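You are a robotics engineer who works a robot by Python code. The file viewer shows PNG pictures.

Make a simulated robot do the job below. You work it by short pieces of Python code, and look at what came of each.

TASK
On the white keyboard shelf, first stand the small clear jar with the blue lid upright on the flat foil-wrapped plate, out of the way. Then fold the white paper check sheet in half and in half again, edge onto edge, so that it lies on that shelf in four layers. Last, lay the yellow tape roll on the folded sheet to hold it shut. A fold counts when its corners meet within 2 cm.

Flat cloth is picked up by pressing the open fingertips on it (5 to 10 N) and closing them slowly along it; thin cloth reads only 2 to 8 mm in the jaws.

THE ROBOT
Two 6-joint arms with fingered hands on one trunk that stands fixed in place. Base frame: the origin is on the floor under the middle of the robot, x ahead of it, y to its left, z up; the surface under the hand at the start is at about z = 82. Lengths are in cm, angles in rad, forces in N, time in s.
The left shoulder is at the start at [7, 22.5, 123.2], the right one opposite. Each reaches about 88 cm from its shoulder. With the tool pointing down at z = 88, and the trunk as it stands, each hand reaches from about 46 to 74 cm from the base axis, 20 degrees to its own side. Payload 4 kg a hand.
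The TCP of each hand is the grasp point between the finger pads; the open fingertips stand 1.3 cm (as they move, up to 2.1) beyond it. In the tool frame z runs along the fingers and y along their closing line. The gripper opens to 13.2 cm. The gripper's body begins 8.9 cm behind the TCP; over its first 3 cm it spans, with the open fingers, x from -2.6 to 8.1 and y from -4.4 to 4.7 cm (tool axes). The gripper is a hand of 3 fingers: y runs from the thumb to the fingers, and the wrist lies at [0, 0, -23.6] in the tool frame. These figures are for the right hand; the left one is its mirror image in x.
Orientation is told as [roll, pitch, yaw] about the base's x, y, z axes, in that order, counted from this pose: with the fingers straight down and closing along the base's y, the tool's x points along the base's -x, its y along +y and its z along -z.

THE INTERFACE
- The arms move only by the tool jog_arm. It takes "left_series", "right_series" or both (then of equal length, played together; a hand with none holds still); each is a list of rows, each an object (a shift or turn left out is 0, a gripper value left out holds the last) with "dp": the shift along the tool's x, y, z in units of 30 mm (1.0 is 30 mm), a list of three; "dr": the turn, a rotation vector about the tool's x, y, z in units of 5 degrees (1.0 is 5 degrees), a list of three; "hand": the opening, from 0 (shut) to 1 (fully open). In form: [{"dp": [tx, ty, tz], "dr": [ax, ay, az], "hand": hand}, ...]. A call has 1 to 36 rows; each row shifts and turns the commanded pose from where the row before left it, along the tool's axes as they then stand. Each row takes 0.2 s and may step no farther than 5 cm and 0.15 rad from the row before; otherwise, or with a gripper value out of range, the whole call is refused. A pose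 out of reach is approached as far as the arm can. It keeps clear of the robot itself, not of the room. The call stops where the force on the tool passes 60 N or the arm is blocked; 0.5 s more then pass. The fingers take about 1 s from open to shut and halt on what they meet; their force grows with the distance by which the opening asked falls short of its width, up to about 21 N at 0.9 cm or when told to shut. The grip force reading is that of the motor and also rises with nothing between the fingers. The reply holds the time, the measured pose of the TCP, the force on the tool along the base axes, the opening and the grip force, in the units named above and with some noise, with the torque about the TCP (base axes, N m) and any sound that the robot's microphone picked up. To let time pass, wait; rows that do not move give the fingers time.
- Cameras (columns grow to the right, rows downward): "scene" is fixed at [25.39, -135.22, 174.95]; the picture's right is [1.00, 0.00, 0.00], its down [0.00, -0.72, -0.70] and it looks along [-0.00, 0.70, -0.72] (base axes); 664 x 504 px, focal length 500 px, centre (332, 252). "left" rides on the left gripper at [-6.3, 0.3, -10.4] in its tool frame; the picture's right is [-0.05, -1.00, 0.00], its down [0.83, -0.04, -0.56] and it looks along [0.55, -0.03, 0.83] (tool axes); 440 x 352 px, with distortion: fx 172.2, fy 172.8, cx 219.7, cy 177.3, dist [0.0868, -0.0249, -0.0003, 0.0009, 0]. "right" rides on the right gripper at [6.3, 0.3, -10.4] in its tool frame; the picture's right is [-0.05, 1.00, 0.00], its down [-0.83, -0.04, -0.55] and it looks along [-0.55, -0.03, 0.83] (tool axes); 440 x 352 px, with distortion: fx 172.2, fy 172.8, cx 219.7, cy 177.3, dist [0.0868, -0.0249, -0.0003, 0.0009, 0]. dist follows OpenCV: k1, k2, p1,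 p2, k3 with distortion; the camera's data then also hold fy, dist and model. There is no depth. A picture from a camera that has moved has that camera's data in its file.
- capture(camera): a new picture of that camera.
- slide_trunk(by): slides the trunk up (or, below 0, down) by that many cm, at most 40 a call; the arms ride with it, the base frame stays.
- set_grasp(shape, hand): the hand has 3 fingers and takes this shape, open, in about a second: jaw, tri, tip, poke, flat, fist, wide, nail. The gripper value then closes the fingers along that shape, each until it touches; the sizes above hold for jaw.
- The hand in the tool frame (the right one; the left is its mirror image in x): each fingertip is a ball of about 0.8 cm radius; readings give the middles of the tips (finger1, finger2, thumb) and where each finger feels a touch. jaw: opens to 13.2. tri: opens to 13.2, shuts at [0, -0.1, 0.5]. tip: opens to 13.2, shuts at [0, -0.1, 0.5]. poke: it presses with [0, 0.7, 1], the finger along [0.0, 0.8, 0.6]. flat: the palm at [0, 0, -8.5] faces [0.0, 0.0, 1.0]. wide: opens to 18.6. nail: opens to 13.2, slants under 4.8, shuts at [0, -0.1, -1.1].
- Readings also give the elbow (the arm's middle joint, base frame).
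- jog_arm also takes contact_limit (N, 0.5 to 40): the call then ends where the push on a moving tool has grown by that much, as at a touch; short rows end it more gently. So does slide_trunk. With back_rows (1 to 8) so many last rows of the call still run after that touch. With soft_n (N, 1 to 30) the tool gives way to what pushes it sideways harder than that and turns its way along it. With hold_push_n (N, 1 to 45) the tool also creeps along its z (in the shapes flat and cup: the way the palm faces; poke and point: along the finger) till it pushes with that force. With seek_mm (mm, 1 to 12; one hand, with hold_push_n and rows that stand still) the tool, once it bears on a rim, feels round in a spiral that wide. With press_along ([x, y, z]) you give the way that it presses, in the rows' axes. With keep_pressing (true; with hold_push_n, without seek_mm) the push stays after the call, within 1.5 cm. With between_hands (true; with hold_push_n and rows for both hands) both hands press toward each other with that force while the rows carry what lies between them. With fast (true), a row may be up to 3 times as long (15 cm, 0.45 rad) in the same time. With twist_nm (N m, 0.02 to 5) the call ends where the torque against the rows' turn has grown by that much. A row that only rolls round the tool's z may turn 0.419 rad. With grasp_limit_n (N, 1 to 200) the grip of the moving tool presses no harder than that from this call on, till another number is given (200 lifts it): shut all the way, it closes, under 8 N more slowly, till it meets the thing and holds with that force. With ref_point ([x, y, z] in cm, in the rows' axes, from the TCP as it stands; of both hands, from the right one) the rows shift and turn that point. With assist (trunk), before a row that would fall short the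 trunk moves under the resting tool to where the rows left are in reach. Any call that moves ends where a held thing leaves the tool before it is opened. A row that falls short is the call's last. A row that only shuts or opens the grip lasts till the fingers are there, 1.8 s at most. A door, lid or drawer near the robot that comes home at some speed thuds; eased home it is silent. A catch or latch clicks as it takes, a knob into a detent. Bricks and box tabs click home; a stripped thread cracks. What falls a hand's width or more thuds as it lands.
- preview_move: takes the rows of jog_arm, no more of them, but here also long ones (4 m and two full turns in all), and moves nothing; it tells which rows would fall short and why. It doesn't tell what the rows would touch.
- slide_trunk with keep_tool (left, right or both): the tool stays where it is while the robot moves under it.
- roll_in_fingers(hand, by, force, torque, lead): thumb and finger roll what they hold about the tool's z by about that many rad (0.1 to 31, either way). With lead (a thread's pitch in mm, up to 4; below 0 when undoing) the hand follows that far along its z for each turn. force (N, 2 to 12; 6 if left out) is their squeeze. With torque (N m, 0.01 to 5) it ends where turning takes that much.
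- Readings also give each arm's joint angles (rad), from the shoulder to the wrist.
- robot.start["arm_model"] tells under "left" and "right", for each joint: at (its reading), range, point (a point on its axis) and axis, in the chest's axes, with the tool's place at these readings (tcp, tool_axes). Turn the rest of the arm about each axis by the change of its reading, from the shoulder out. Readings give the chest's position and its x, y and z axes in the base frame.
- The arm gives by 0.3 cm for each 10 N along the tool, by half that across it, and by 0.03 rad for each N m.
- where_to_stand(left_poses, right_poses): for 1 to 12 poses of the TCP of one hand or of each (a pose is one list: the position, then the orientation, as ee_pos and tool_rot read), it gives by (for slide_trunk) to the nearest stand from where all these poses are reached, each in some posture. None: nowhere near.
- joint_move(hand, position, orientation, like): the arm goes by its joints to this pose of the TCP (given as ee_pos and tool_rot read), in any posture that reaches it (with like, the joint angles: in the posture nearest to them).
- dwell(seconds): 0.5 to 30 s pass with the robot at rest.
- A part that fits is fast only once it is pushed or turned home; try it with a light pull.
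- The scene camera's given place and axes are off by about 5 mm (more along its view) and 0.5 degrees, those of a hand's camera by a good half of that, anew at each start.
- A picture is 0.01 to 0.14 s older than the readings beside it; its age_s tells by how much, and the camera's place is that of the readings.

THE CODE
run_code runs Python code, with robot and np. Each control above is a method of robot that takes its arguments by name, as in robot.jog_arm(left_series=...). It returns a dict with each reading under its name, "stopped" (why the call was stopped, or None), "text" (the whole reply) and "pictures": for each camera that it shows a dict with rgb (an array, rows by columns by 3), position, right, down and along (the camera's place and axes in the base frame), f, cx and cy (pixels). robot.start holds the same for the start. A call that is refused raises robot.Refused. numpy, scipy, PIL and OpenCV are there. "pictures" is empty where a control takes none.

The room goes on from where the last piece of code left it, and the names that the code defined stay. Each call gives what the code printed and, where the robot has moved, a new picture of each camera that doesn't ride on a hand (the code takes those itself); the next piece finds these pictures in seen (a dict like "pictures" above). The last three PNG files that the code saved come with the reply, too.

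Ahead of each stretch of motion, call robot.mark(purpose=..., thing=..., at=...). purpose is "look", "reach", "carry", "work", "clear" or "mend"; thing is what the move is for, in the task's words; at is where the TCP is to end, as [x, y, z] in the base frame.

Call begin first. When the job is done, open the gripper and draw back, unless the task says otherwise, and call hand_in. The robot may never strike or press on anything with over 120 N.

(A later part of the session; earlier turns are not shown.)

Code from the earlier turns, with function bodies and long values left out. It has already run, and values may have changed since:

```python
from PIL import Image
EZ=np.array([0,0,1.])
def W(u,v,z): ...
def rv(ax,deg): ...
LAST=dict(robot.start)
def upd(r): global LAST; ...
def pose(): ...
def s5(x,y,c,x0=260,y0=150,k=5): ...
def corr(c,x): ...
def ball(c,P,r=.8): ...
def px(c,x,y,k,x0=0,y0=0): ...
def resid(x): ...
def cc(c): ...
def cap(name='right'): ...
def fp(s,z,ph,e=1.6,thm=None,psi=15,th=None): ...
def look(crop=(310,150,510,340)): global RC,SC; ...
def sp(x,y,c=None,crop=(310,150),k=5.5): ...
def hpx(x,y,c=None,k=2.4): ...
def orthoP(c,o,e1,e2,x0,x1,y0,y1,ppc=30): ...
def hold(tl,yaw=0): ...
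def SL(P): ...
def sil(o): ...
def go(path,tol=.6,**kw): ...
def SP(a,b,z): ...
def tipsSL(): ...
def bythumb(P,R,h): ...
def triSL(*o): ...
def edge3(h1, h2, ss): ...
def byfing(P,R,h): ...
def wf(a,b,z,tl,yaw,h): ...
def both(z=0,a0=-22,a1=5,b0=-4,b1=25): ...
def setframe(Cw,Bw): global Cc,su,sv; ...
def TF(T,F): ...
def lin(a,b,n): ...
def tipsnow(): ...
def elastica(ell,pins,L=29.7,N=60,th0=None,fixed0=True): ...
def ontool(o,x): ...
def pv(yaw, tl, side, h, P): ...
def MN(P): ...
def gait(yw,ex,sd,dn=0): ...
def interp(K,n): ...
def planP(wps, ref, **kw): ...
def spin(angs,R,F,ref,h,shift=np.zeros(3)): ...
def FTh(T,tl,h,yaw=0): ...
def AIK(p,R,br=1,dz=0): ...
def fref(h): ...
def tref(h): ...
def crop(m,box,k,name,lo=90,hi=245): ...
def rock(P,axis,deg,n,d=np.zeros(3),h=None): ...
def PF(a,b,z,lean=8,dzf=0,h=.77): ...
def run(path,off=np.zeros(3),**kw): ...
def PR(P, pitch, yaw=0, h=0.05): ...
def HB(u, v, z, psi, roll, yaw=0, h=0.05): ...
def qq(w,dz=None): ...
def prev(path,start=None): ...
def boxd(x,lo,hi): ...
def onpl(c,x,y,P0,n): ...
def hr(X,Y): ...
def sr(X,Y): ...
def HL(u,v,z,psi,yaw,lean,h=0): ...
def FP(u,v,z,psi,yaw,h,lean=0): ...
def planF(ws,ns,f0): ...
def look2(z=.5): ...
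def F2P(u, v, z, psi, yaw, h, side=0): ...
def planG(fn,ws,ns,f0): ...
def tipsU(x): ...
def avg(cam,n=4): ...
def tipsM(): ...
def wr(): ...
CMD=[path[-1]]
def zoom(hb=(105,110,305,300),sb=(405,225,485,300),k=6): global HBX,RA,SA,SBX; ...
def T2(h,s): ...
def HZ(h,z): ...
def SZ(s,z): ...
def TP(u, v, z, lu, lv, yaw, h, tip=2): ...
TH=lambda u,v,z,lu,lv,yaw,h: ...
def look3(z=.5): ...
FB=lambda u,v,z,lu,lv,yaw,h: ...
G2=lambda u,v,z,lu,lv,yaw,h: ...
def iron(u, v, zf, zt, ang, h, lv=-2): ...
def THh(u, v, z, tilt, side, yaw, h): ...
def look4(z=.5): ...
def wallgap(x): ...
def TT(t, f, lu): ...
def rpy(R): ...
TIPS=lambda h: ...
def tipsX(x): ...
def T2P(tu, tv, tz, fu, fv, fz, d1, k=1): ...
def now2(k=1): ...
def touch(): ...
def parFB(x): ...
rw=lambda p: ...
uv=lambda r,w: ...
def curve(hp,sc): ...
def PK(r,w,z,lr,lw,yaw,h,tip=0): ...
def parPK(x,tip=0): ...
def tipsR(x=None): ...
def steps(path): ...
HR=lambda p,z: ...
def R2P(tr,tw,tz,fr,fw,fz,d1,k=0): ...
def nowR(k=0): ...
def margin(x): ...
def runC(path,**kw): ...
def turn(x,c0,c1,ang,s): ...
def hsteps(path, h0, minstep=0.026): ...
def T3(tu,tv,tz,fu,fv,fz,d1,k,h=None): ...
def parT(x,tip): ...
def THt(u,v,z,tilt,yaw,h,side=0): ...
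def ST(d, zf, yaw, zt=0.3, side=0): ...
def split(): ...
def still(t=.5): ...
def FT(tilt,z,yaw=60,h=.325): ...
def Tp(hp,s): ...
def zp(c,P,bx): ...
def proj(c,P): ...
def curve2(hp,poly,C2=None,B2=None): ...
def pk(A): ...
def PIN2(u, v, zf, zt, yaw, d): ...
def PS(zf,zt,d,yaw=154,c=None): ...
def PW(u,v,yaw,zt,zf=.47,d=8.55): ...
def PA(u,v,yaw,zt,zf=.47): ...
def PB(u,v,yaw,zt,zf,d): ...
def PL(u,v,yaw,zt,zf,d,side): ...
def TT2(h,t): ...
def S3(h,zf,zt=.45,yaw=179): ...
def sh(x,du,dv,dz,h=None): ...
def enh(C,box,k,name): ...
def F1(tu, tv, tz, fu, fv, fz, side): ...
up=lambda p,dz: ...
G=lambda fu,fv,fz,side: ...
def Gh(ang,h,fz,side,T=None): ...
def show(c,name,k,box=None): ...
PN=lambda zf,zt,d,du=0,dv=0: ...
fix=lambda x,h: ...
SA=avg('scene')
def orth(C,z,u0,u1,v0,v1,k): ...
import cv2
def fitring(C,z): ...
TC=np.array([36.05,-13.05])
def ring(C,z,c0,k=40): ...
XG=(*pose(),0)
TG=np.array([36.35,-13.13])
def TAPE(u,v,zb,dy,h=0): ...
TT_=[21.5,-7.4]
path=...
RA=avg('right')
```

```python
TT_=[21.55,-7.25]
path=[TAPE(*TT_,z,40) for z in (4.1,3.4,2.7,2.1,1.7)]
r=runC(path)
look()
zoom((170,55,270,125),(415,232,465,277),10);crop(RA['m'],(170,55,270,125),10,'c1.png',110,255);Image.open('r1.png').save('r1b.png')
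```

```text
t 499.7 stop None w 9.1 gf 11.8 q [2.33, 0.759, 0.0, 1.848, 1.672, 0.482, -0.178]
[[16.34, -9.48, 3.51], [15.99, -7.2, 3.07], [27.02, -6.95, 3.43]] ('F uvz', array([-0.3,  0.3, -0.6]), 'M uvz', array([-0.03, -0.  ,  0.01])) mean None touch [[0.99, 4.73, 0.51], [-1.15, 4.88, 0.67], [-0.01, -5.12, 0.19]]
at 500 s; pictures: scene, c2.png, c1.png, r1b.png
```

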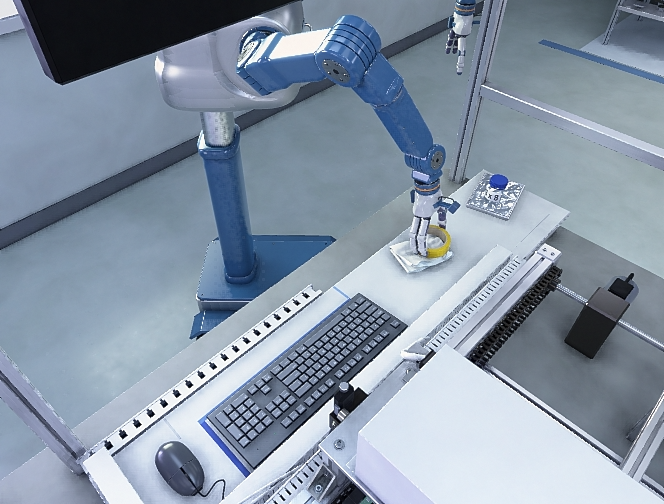

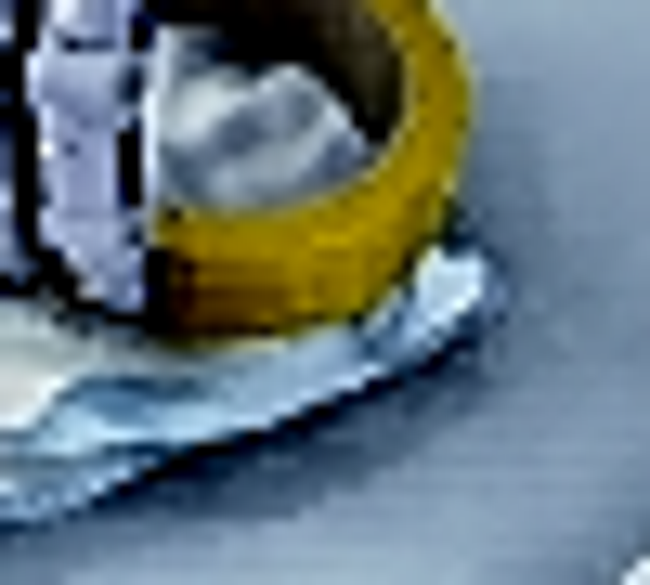

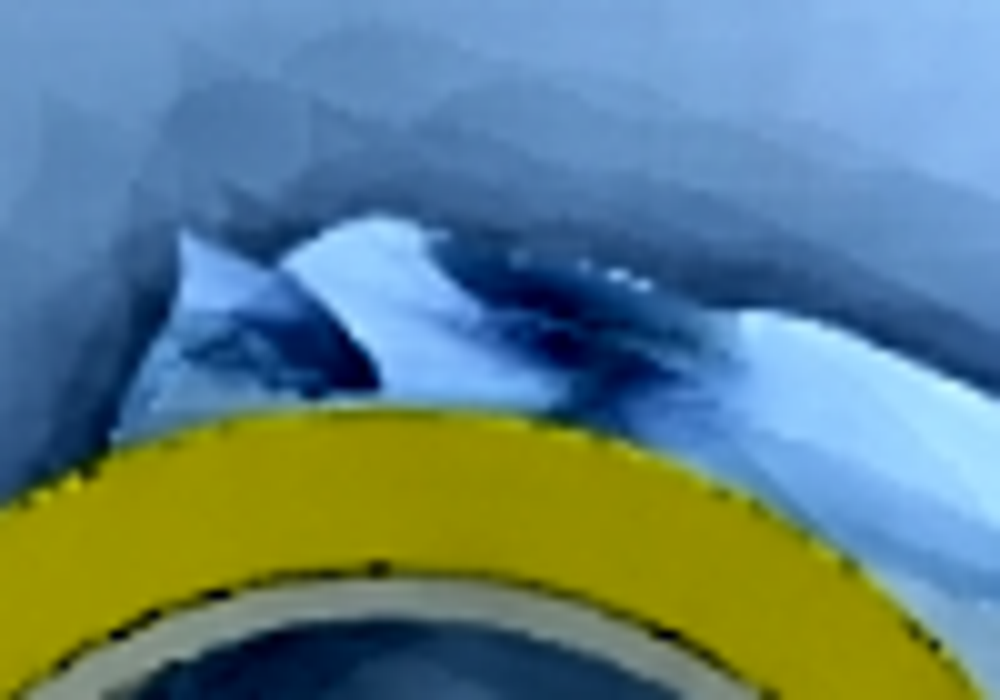

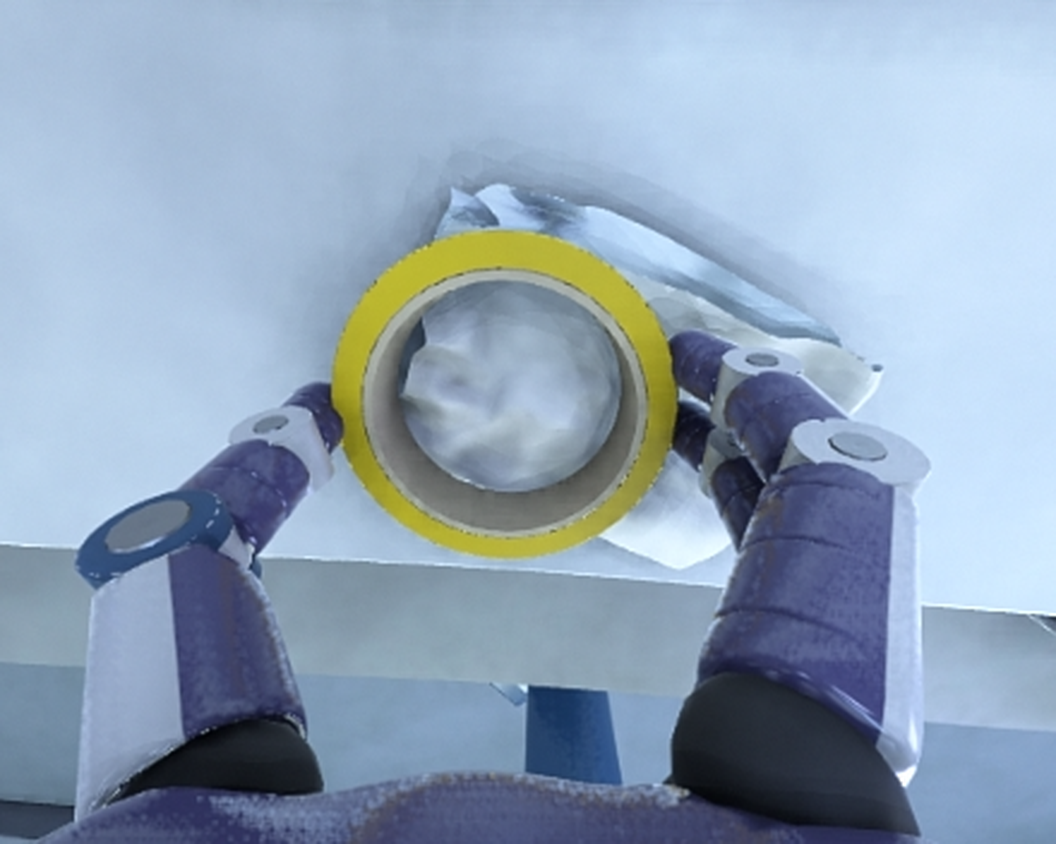

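```python
for n,h,s in [('A',(182,230),(503,275)),('Dp',(280,265),(483,268)),('n',(385,218),(475,305)),('crest',(380,385),(430,250))]: print(n,T2(h,s))
for n,h in [('A',(182,230)),('Dp',(280,265)),('n',(385,218)),('crest',(380,385)),('A1orD',(150,385))]:
    print(n,[HZ(h,z).tolist() for z in (.5,1,1.5,2,2.5,3)])
enh(RA,(178,72,228,104),15,'e1.png');enh(SA,(438,242,460,266),30,'e3.png')
```

```text
A (array([ 23.6, -13.4,   1.4]), 0.24)
Dp (array([ 22.8, -13.2,   1.9]), 0.17)
n (array([ 22.2, -13.6,   1.7]), 0.17)
crest (array([ 22.1, -12.5,   2.4]), 0.21)
A [[23.9, -13.7], [23.8, -13.6], [23.7, -13.6], [23.6, -13.5], [23.5, -13.5], [23.4, -13.4]]
Dp [[23.1, -13.5], [23.1, -13.5], [23.0, -13.4], [22.9, -13.4], [22.9, -13.3], [22.8, -13.2]]
n [[22.4, -13.9], [22.3, -13.8], [22.3, -13.8], [22.2, -13.7], [22.2, -13.6], [22.1, -13.5]]
crest [[22.4, -12.8], [22.3, -12.8], [22.3, -12.7], [22.2, -12.7], [22.2, -12.7], [22.1, -12.6]]
A1orD [[24.1, -12.7], [24.0, -12.6], [23.9, -12.6], [23.8, -12.6], [23.7, -12.5], [23.6, -12.5]]
at 500 s; pictures: e1.png, e3.png
```

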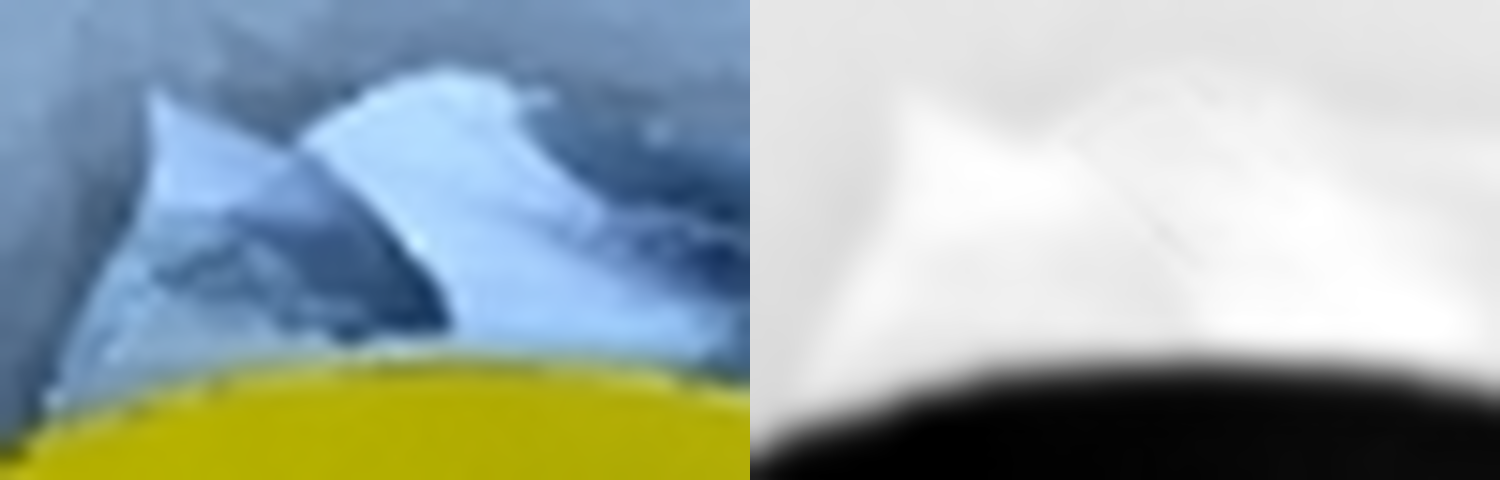

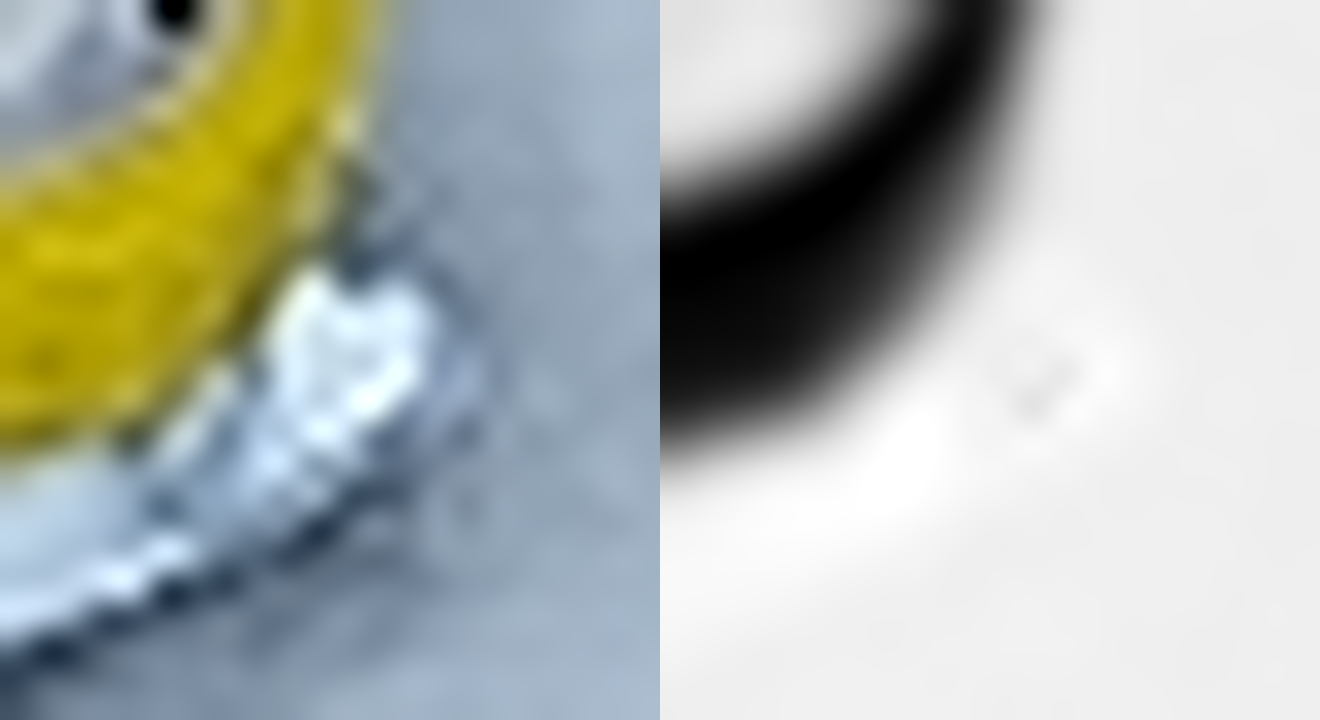

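```python
r=upd(robot.dwell(seconds=1.0));print(r.get('right_mean force'),r['right_force'],r['right_moment'])
path=[TAPE(*TT_,z,40) for z in (1.45,1.25,1.25,1.25,1.25)]
r=runC(path)
look()
zoom((170,55,270,125),(415,232,465,277),10);crop(RA['m'],(170,55,270,125),10,'c1.png',110,255);Image.open('r1.png').save('r1b.png')
```

```text
[-0.01, 0.0, -0.33] [-0.5, 0.7, 0.2] [0.01, 0.02, 0.03]
t 501.7 stop None w 9.1 gf 11.9 q [2.316, 0.756, 0.0, 1.843, 1.665, 0.471, -0.171]
[[16.43, -9.5, 3.07], [16.07, -7.21, 2.63], [27.1, -6.96, 2.99]] ('F uvz', array([-0.5,  0.2,  0.7]), 'M uvz', array([0.02, 0.01, 0.01])) mean [0.2, 0.35, 0.38] touch [[1.01, 4.58, 0.52], [-1.05, 4.86, 0.63], [0.04, -5.13, 0.16]]
at 502 s; pictures: scene, c2.png, c1.png, r1b.png
```

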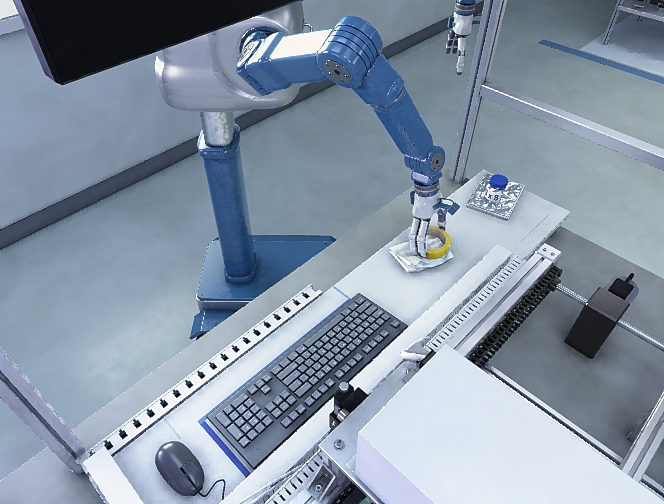

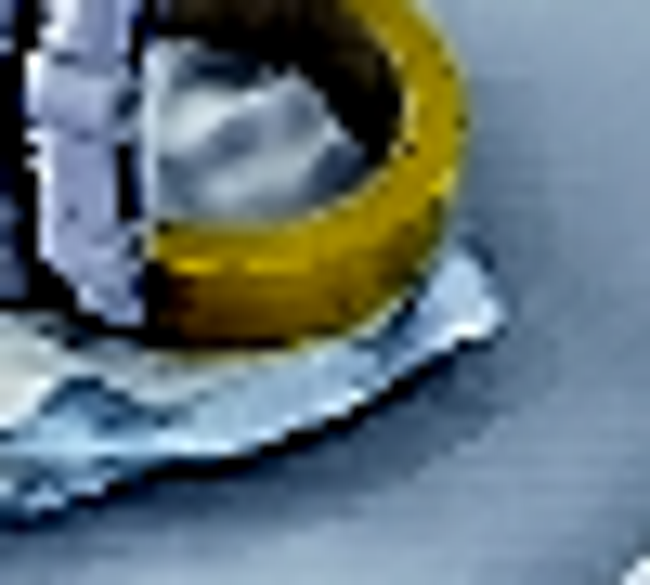

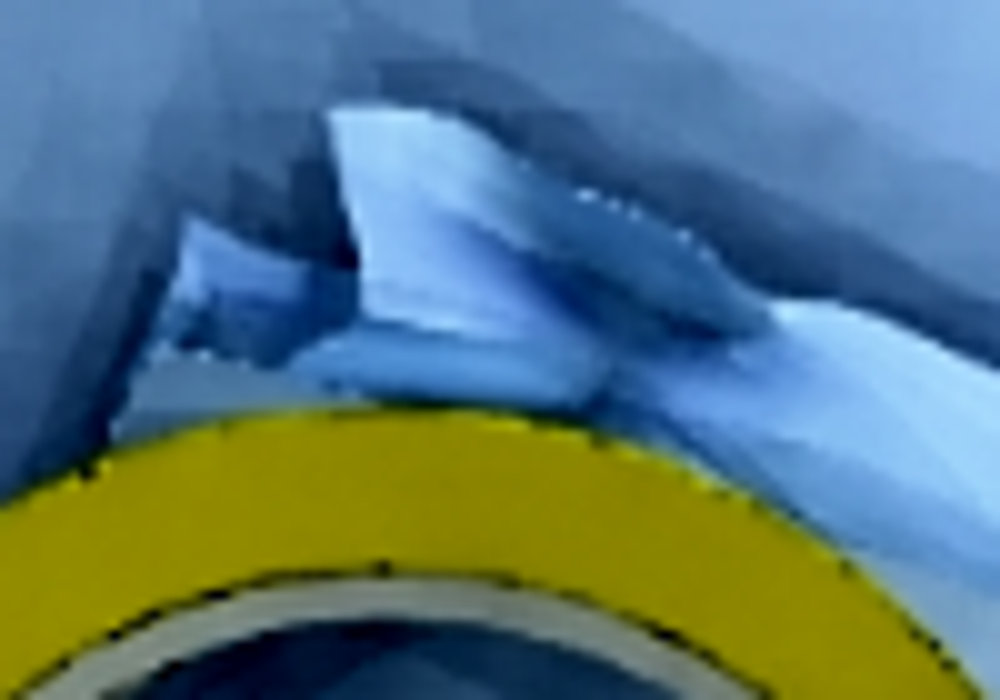

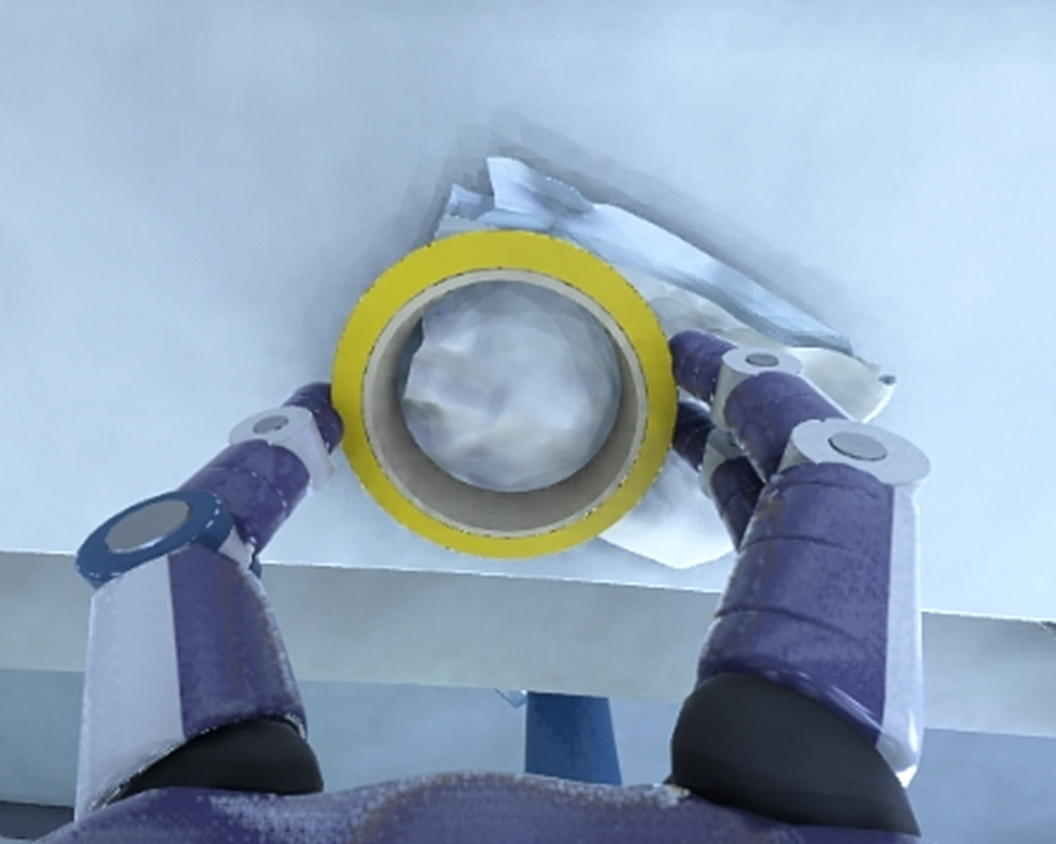

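```python
for n,h,s in [('A',(187,215),(495,262)),('Dp',(330,112),(503,315)),('n',(440,112),(470,340)),('crest',(362,315),(455,255))]: print(n,T2(h,s))
for n,h in [('A',(187,215)),('Dp',(330,112)),('n',(440,112)),('crest',(362,315)),('base',(290,365)),('A1orD',(152,355))]:
    print(n,[HZ(h,z).tolist() for z in (.5,1,1.5,2,2.5,3)])
enh(RA,(178,62,228,104),15,'e1.png');enh(SA,(438,242,460,266),30,'e3.png')
```

```text
A (array([ 23.1, -13.4,   2. ]), 0.2)
Dp (array([ 22.3, -14.1,   1.7]), 0.12)
n (array([ 21.5, -14.1,   1.6]), 0.25)
crest (array([ 22. , -12.9,   2.7]), 0.06)
A [[23.5, -13.7], [23.4, -13.7], [23.3, -13.6], [23.2, -13.5], [23.2, -13.5], [23.1, -13.4]]
Dp [[22.5, -14.4], [22.4, -14.3], [22.4, -14.2], [22.3, -14.2], [22.3, -14.1], [22.2, -14.0]]
n [[21.7, -14.5], [21.7, -14.4], [21.6, -14.3], [21.6, -14.2], [21.6, -14.1], [21.5, -14.0]]
crest [[22.2, -13.2], [22.2, -13.1], [22.1, -13.1], [22.1, -13.0], [22.0, -13.0], [22.0, -12.9]]
base [[22.8, -12.8], [22.7, -12.8], [22.6, -12.8], [22.6, -12.7], [22.5, -12.7], [22.4, -12.6]]
A1orD [[23.8, -12.8], [23.7, -12.8], [23.6, -12.7], [23.5, -12.7], [23.4, -12.7], [23.3, -12.6]]
at 502 s; pictures: e1.png, e3.png
```

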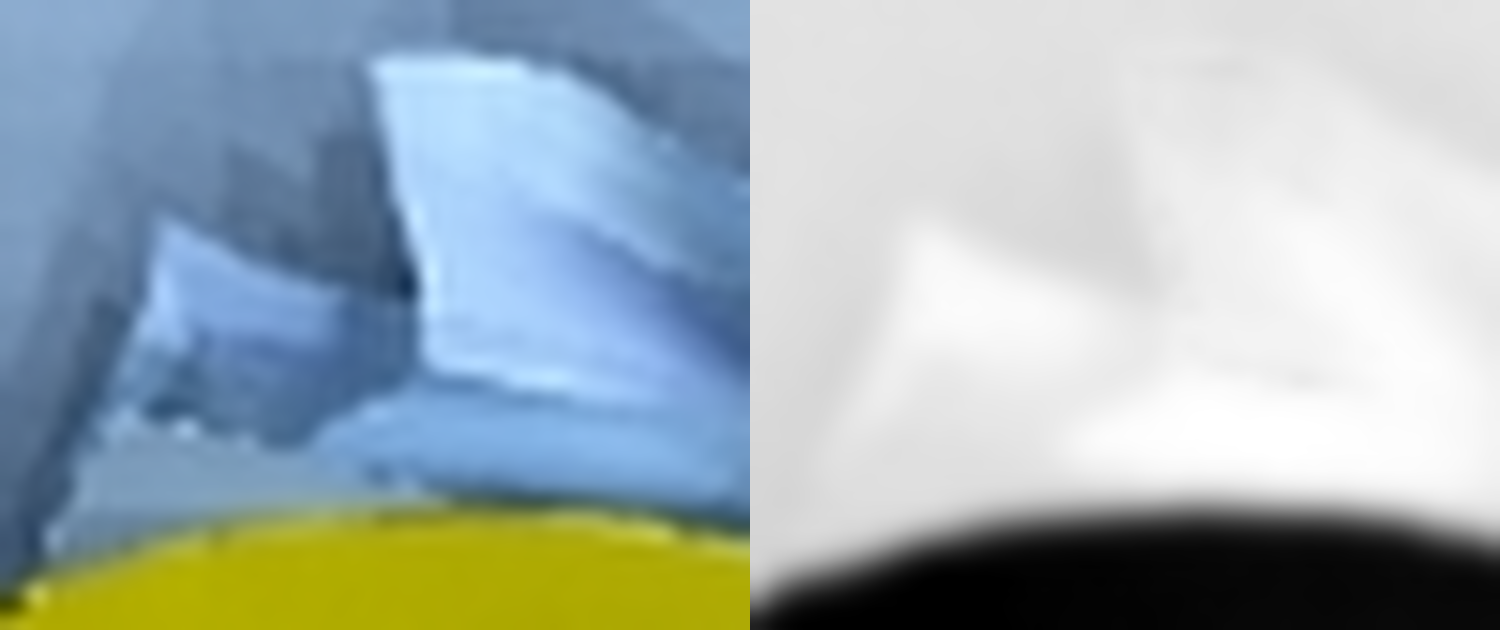

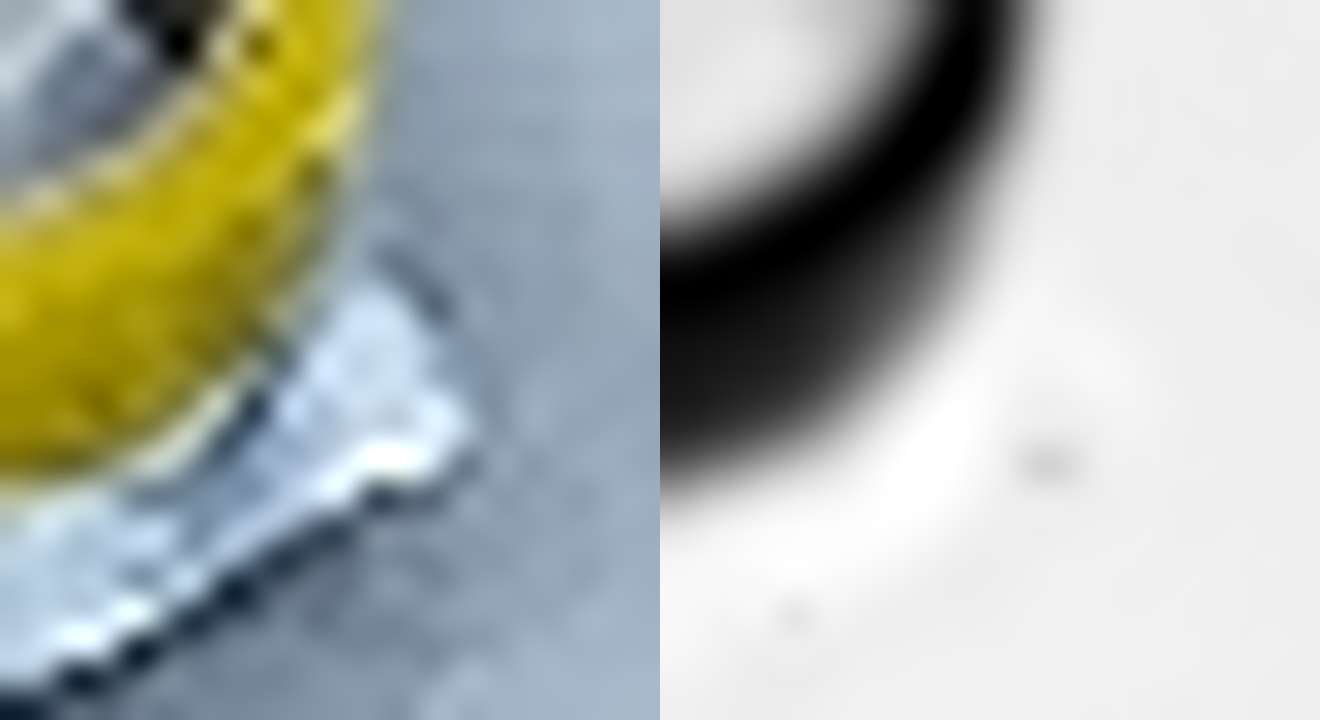

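```python
path=[TAPE(*TT_,1.38,40),TAPE(*TT_,1.42,40,.84),TAPE(*TT_,1.7,40,.84),TAPE(*TT_,2.6,40,.84),TAPE(*TT_,4.0,40,.84)]
robot.mark(purpose='clear',thing='yellow tape roll',at=path[-1][0].tolist())
r=runC(path)
look()
RA=avg('right');print([(z,ring(RA,z,TT_)) for z in (3.8,)])
zoom((170,50,270,120),(415,232,465,277),10);crop(RA['m'],(170,50,270,120),10,'c1.png',110,255);Image.open('r1.png').save('r1b.png')
```

```text
t 503.9 stop None w 11.11 gf 0.1 q [2.412, 0.791, 0.0, 1.874, 1.696, 0.545, -0.229]
[[15.31, -9.81, 5.99], [14.98, -7.51, 5.41], [27.78, -6.98, 5.87]] ('F uvz', array([-0. , -0.4, -0.4]), 'M uvz', array([0.02, 0.01, 0.01])) mean None touch None
[(3.8, [array([ 21.76,  -7.47,   4.91,   4.97, 105.7 ]), array([ 21.75,  -7.41,   4.17,   4.23, 105.05])])]
at 504 s; pictures: scene, c2.png, c1.png, r1b.png
```

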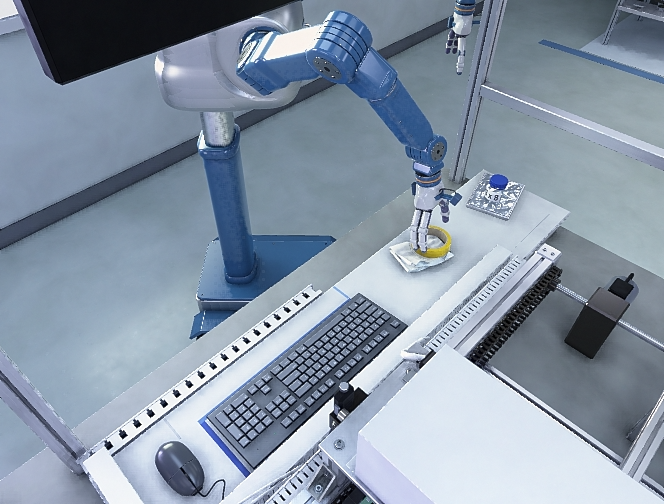

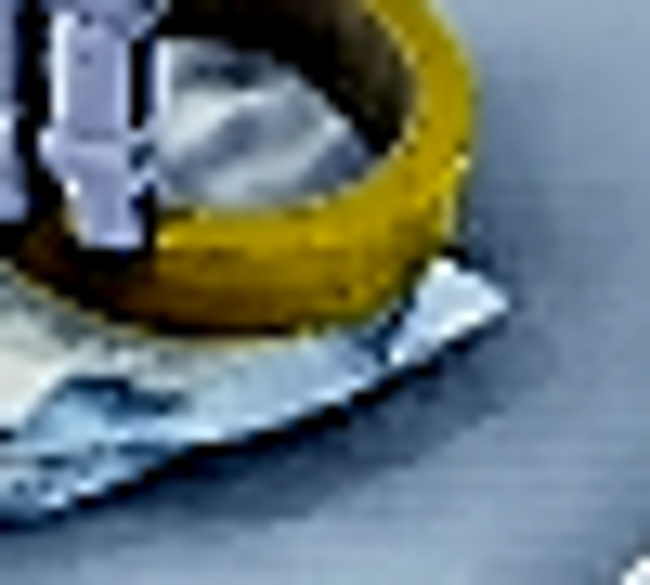

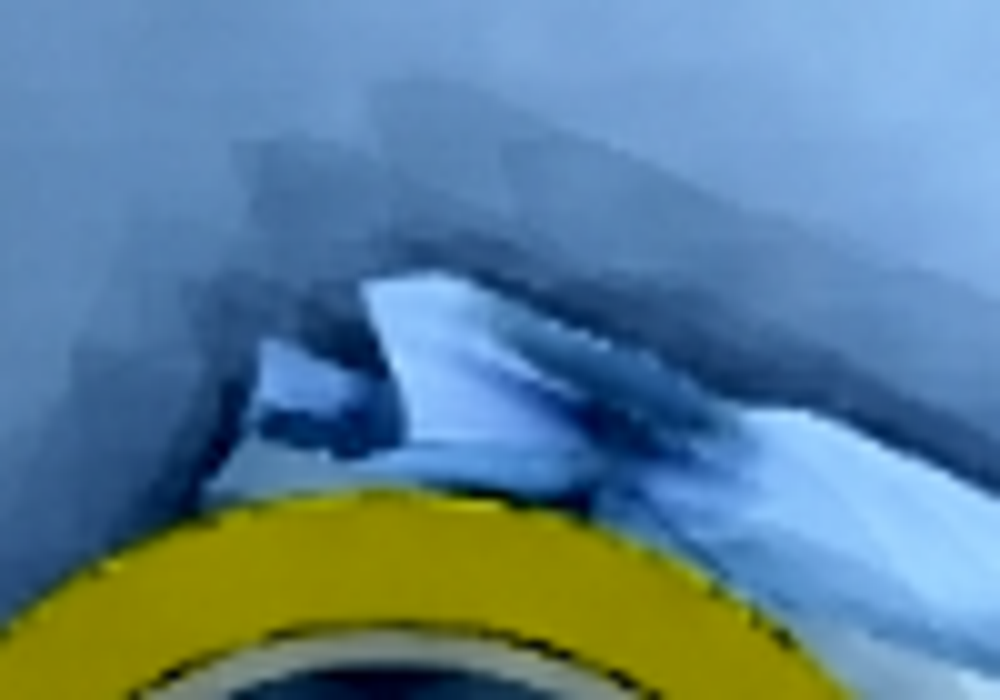

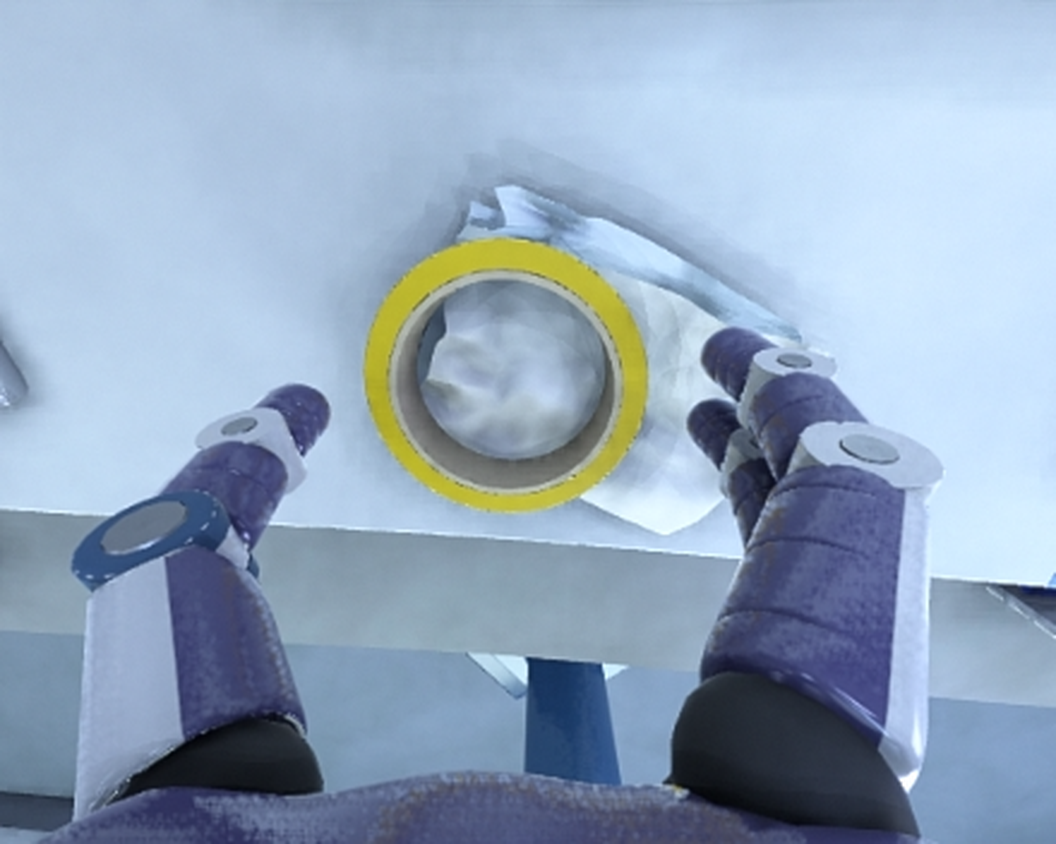

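```python
for n,h in [('A',(262,338)),('Dp',(362,285)),('n',(440,272)),('crest',(405,440)),('A1orD',(248,440))]:
    print(n,[HZ(h,z).tolist() for z in (1,1.5,2,2.5)])
RAtop,HBXtop=RA,HBX
p=np.array(parFB(CMD[0]))
xh=F1(21.2,-9.3,5.3,22.3,-15.4,5.0,20);ph=np.array(parFB(xh));print(ph.round(2),tipsX(xh).round(2))
mid=(p+ph)/2;mid[2]=7.0
path=planG(FB,[mid,ph],[6,7],p)
for x in path: print(tipsX(x).round(1).tolist(),margin(x)[0],wallgap(x))
print(steps(path))
```

```text
A [[23.5, -13.7], [23.5, -13.6], [23.4, -13.5], [23.3, -13.5]]
Dp [[22.7, -14.1], [22.6, -14.0], [22.6, -14.0], [22.5, -13.9]]
n [[22.0, -14.2], [22.0, -14.2], [22.0, -14.1], [21.9, -14.0]]
crest [[22.3, -13.0], [22.2, -12.9], [22.2, -12.9], [22.2, -12.9]]
A1orD [[23.7, -12.9], [23.6, -12.8], [23.5, -12.8], [23.4, -12.8]]
[ 21.34 -12.39   5.8   19.99   1.86 179.53   0.33] [[ 22.3  -15.4    5.  ]
 [ 20.01 -15.37   5.83]
 [ 21.2   -9.3    5.3 ]]
[[15.8, -10.7, 6.4], [15.2, -8.3, 5.9], [27.3, -6.6, 5.6]] 0.58 11.84
[[16.4, -11.6, 6.9], [15.5, -9.4, 6.4], [26.8, -6.4, 5.5]] 0.6 13.76
[[17.1, -12.5, 7.2], [15.9, -10.3, 6.9], [26.2, -6.3, 5.5]] 0.62 13.85
[[17.8, -13.2, 7.4], [16.4, -11.2, 7.2], [25.6, -6.3, 5.5]] 0.64 13.86
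[[18.5, -13.8, 7.5], [16.8, -11.9, 7.4], [25.0, -6.4, 5.6]] 0.66 13.77
[[19.1, -14.2, 7.4], [17.3, -12.6, 7.5], [24.4, -6.5, 5.6]] 0.68 13.61
[[19.7, -14.6, 7.3], [17.8, -13.2, 7.5], [23.8, -6.7, 5.6]] 0.62 13.37
[[20.3, -14.9, 7.0], [18.2, -13.7, 7.4], [23.2, -7.0, 5.7]] 0.57 13.06
[[20.8, -15.1, 6.7], [18.7, -14.2, 7.2], [22.7, -7.4, 5.7]] 0.53 12.69
[[21.3, -15.3, 6.4], [19.1, -14.5, 7.0], [22.3, -7.8, 5.6]] 0.49 12.27
[[21.7, -15.4, 6.0], [19.4, -14.9, 6.6], [21.9, -8.3, 5.6]] 0.45 4.82
[[22.0, -15.4, 5.5], [19.7, -15.1, 6.3], [21.5, -8.8, 5.5]] 0.42 4.78
[[22.3, -15.4, 5.0], [20.0, -15.4, 5.8], [21.2, -9.3, 5.3]] 0.39 4.78
0.136
at 504 s; pictures: none, as the robot has not moved
```

```python
robot.mark(purpose='reach',thing='white paper check sheet',at=path[-1][0].tolist())
r=runC(path)
look()
zoom((200,110,280,190),(420,232,470,277),12);crop(RA['m'],(200,110,280,190),12,'c1.png',90,255);Image.open('r1.png').save('r1b.png')
```

```text
t 507.0 stop None w 4.23 gf 0.1 q [2.061, 0.438, 0.0, 1.295, 2.471, 0.944, -2.272]
[[22.35, -15.17, 5.21], [20.1, -15.24, 5.97], [21.35, -9.49, 5.57]] ('F uvz', array([ 0.4, -0.4, -0.3]), 'M uvz', array([-0.01, -0.01,  0.01])) mean None touch None
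at 507 s; pictures: scene, c2.png, c1.png, r1b.png
```

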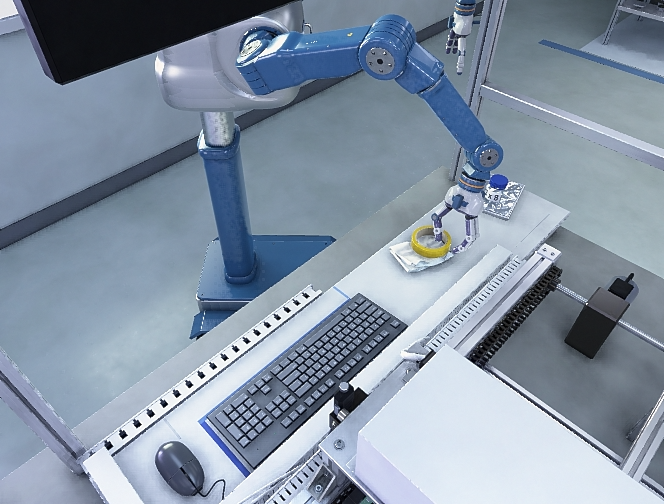

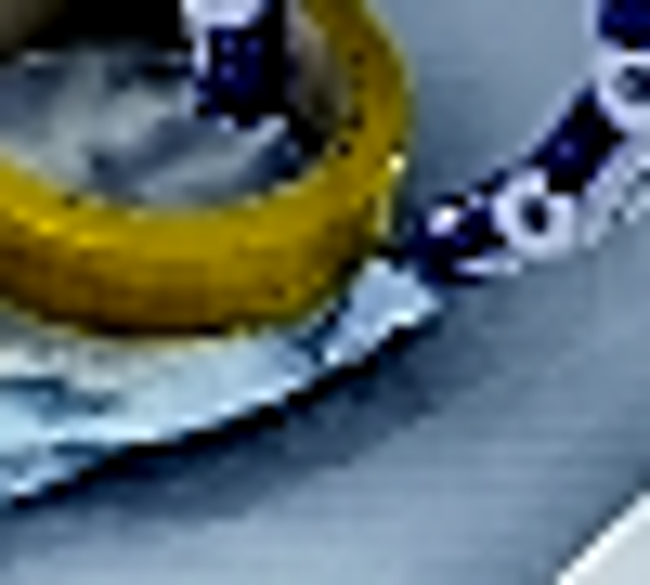

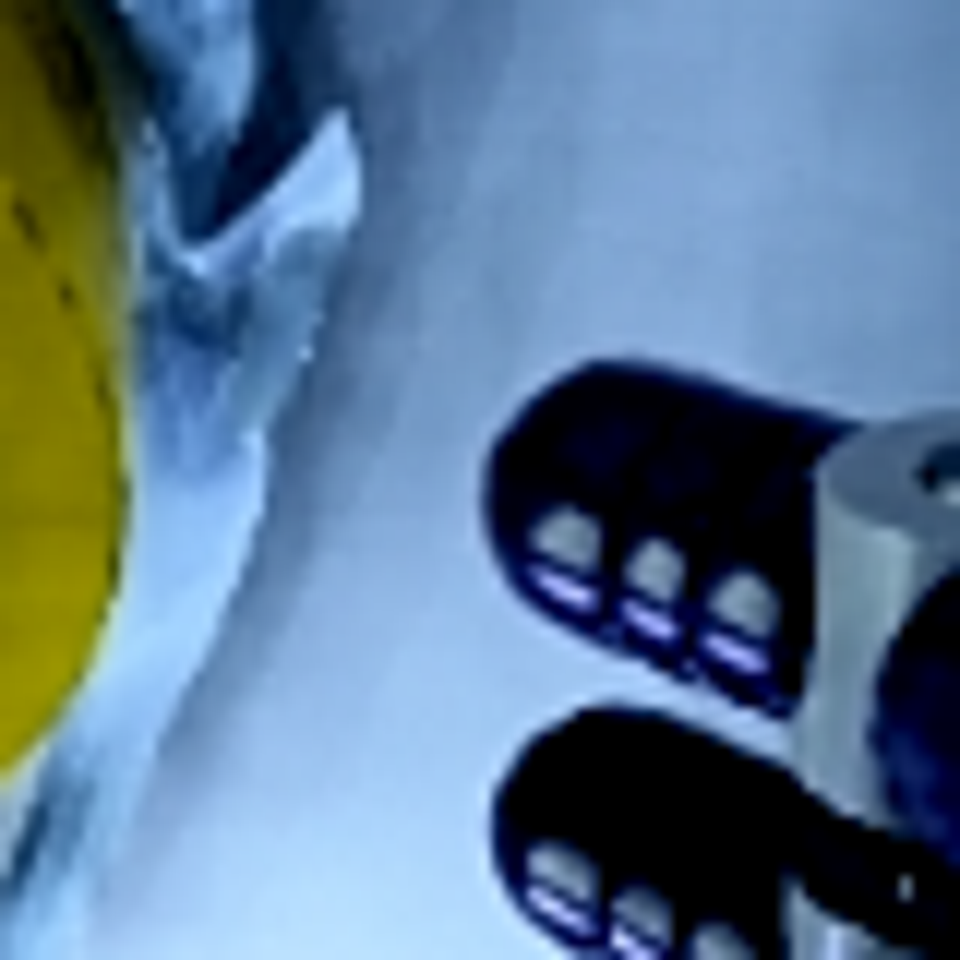

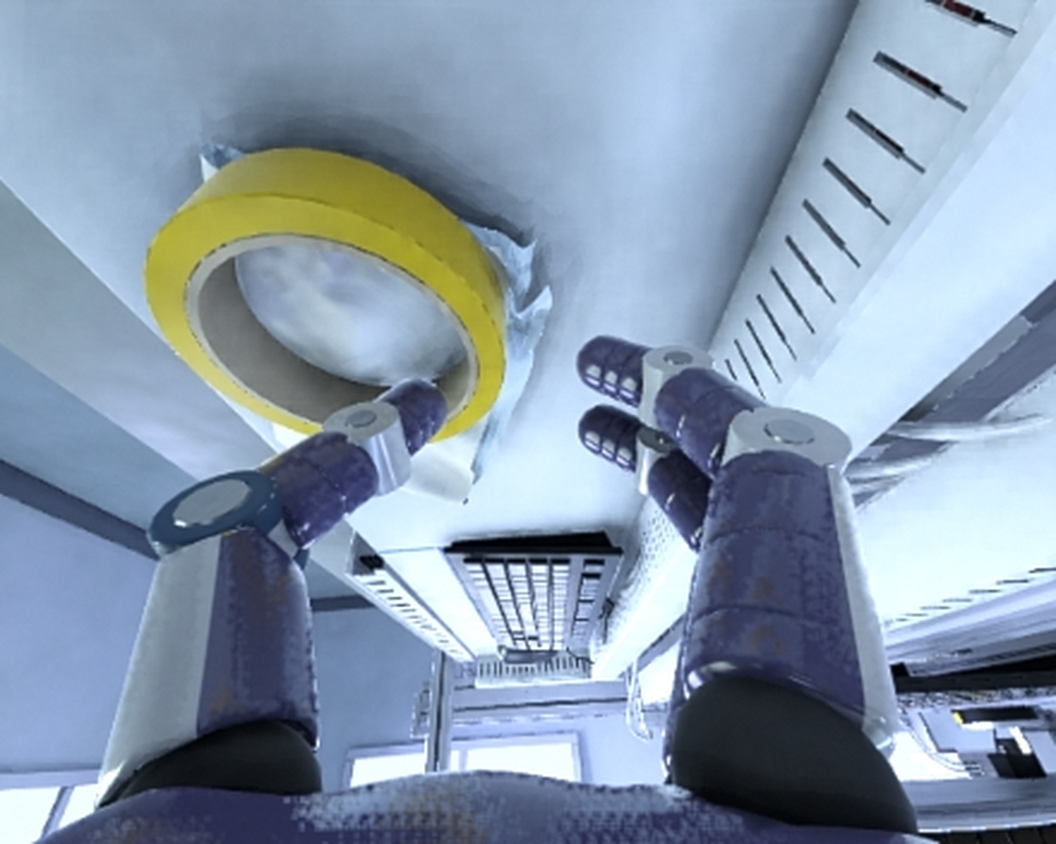

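```python
HBX=(180,82,15);crop(RA['m'],(180,82,240,147),15,'c1.png',70,245);enh(RA,(188,86,234,140),16,'e1.png')
```

```text
at 507 s; pictures: c1.png, e1.png
```

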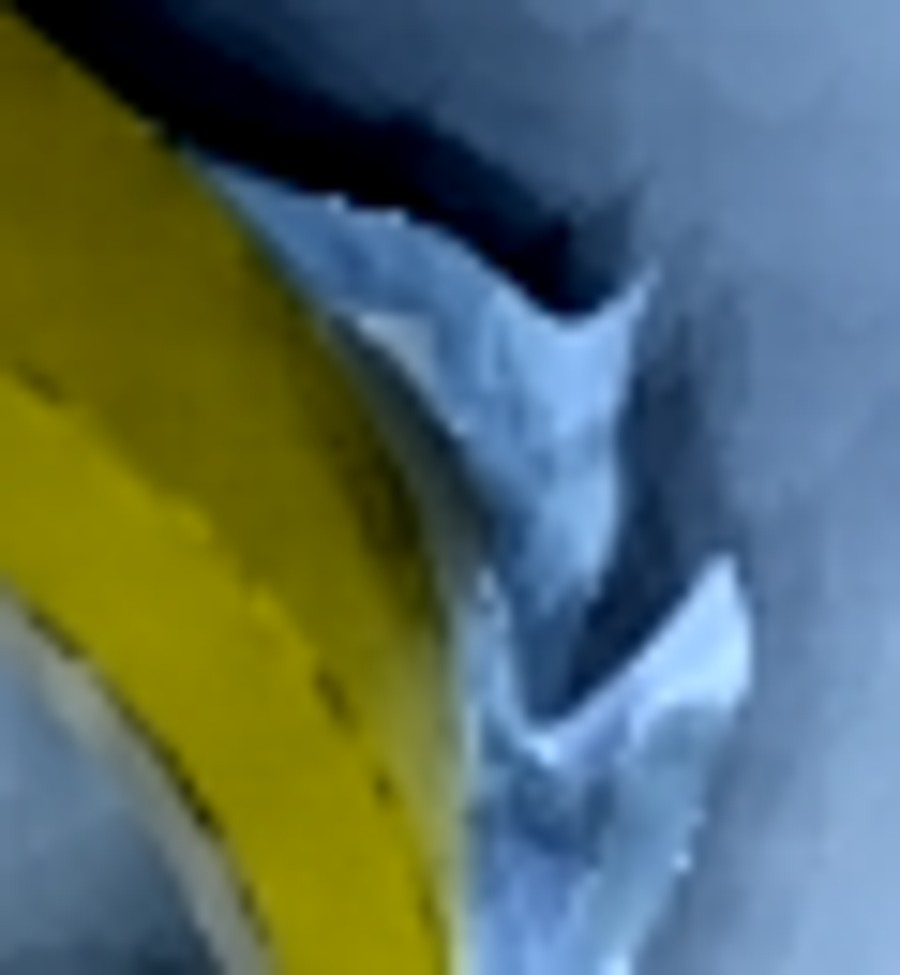

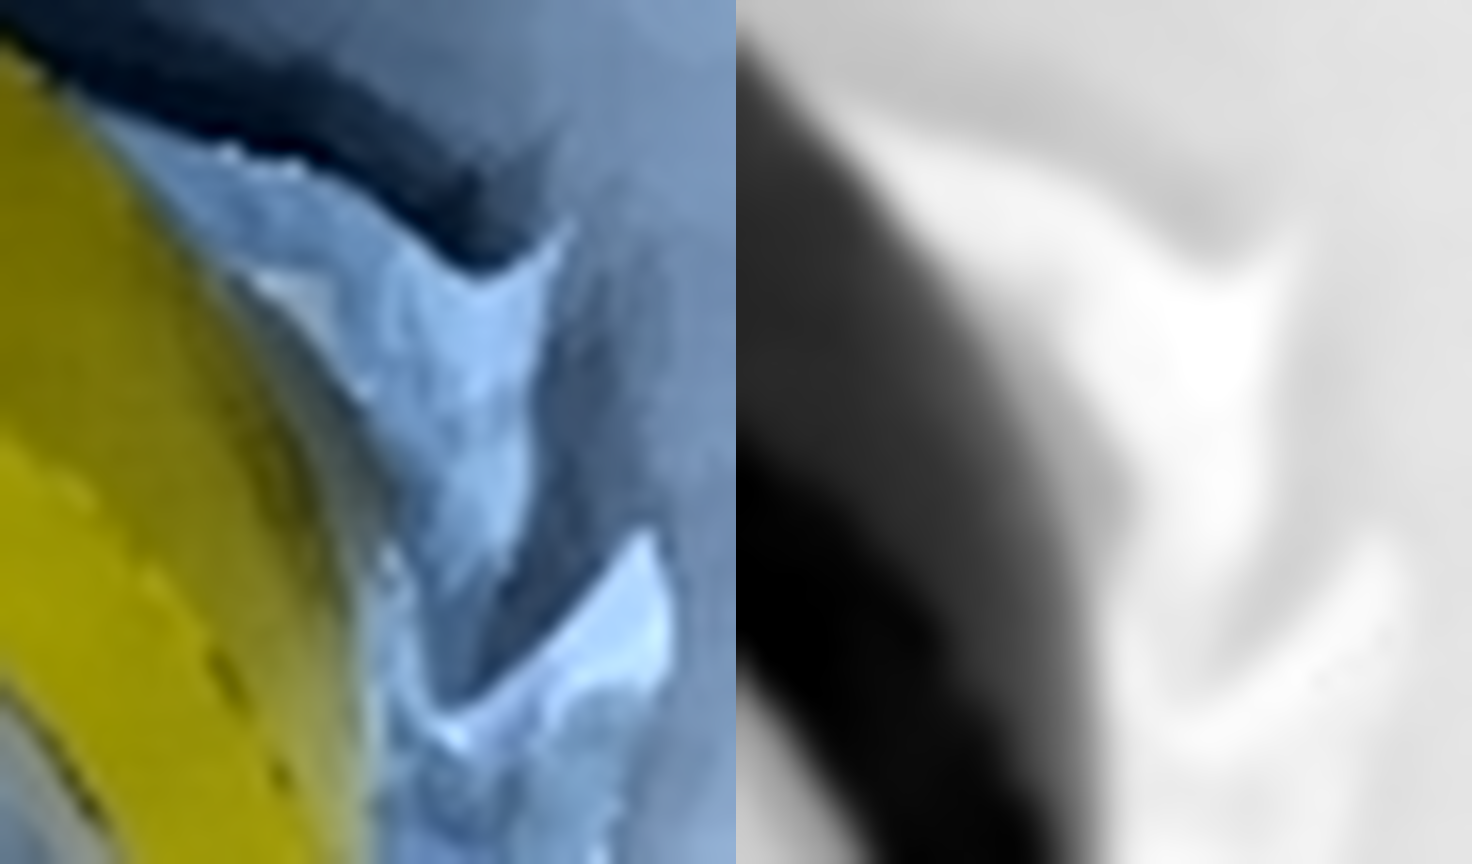

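```python
for n,h,t in [('A',(655,268),(262,338)),('Dp',(728,555),(362,285)),('n',(748,690),(440,272)),('crest',(545,745),(405,440)),('D?',(490,520),(248,440)),('D?b',(480,490),(248,440)),('A1?',(428,320),(248,440)),('A1?b',(428,320),(215,485))]: print(n,TT2(h,t))
for n,h in [('A1',(428,320)),('D',(490,520))]:
    print(n,[HZ(h,z).tolist() for z in (.5,.8,1,1.3,1.6,2)])
print(ring(RA,3.85,TT_))
```

```text
A ([23.64, -13.63, 0.48], 0.09)
Dp ([22.65, -13.94, 1.58], 0.09)
n ([21.99, -14.03, 1.88], 0.09)
crest ([22.17, -12.83, 2.42], 0.04)
D? ([23.46, -12.7, 2.3], 0.09)
D?b ([23.5, -12.68, 2.11], 0.12)
A1? ([23.7, -12.6, 0.99], 0.27)
A1?b ([23.91, -12.42, 1.27], 0.07)
A1 [[23.5, -12.3], [23.6, -12.3], [23.8, -12.3], [23.9, -12.3], [24.1, -12.4], [24.4, -12.4]]
D [[22.2, -12.5], [22.4, -12.5], [22.6, -12.6], [22.8, -12.6], [23.0, -12.6], [23.3, -12.6]]
[array([ 21.9 ,  -7.33,   4.58,   5.18, 114.83]), array([26.84, -8.32,  0.07,  0.75, 11.86])]
at 507 s; pictures: none, as the robot has not moved
```

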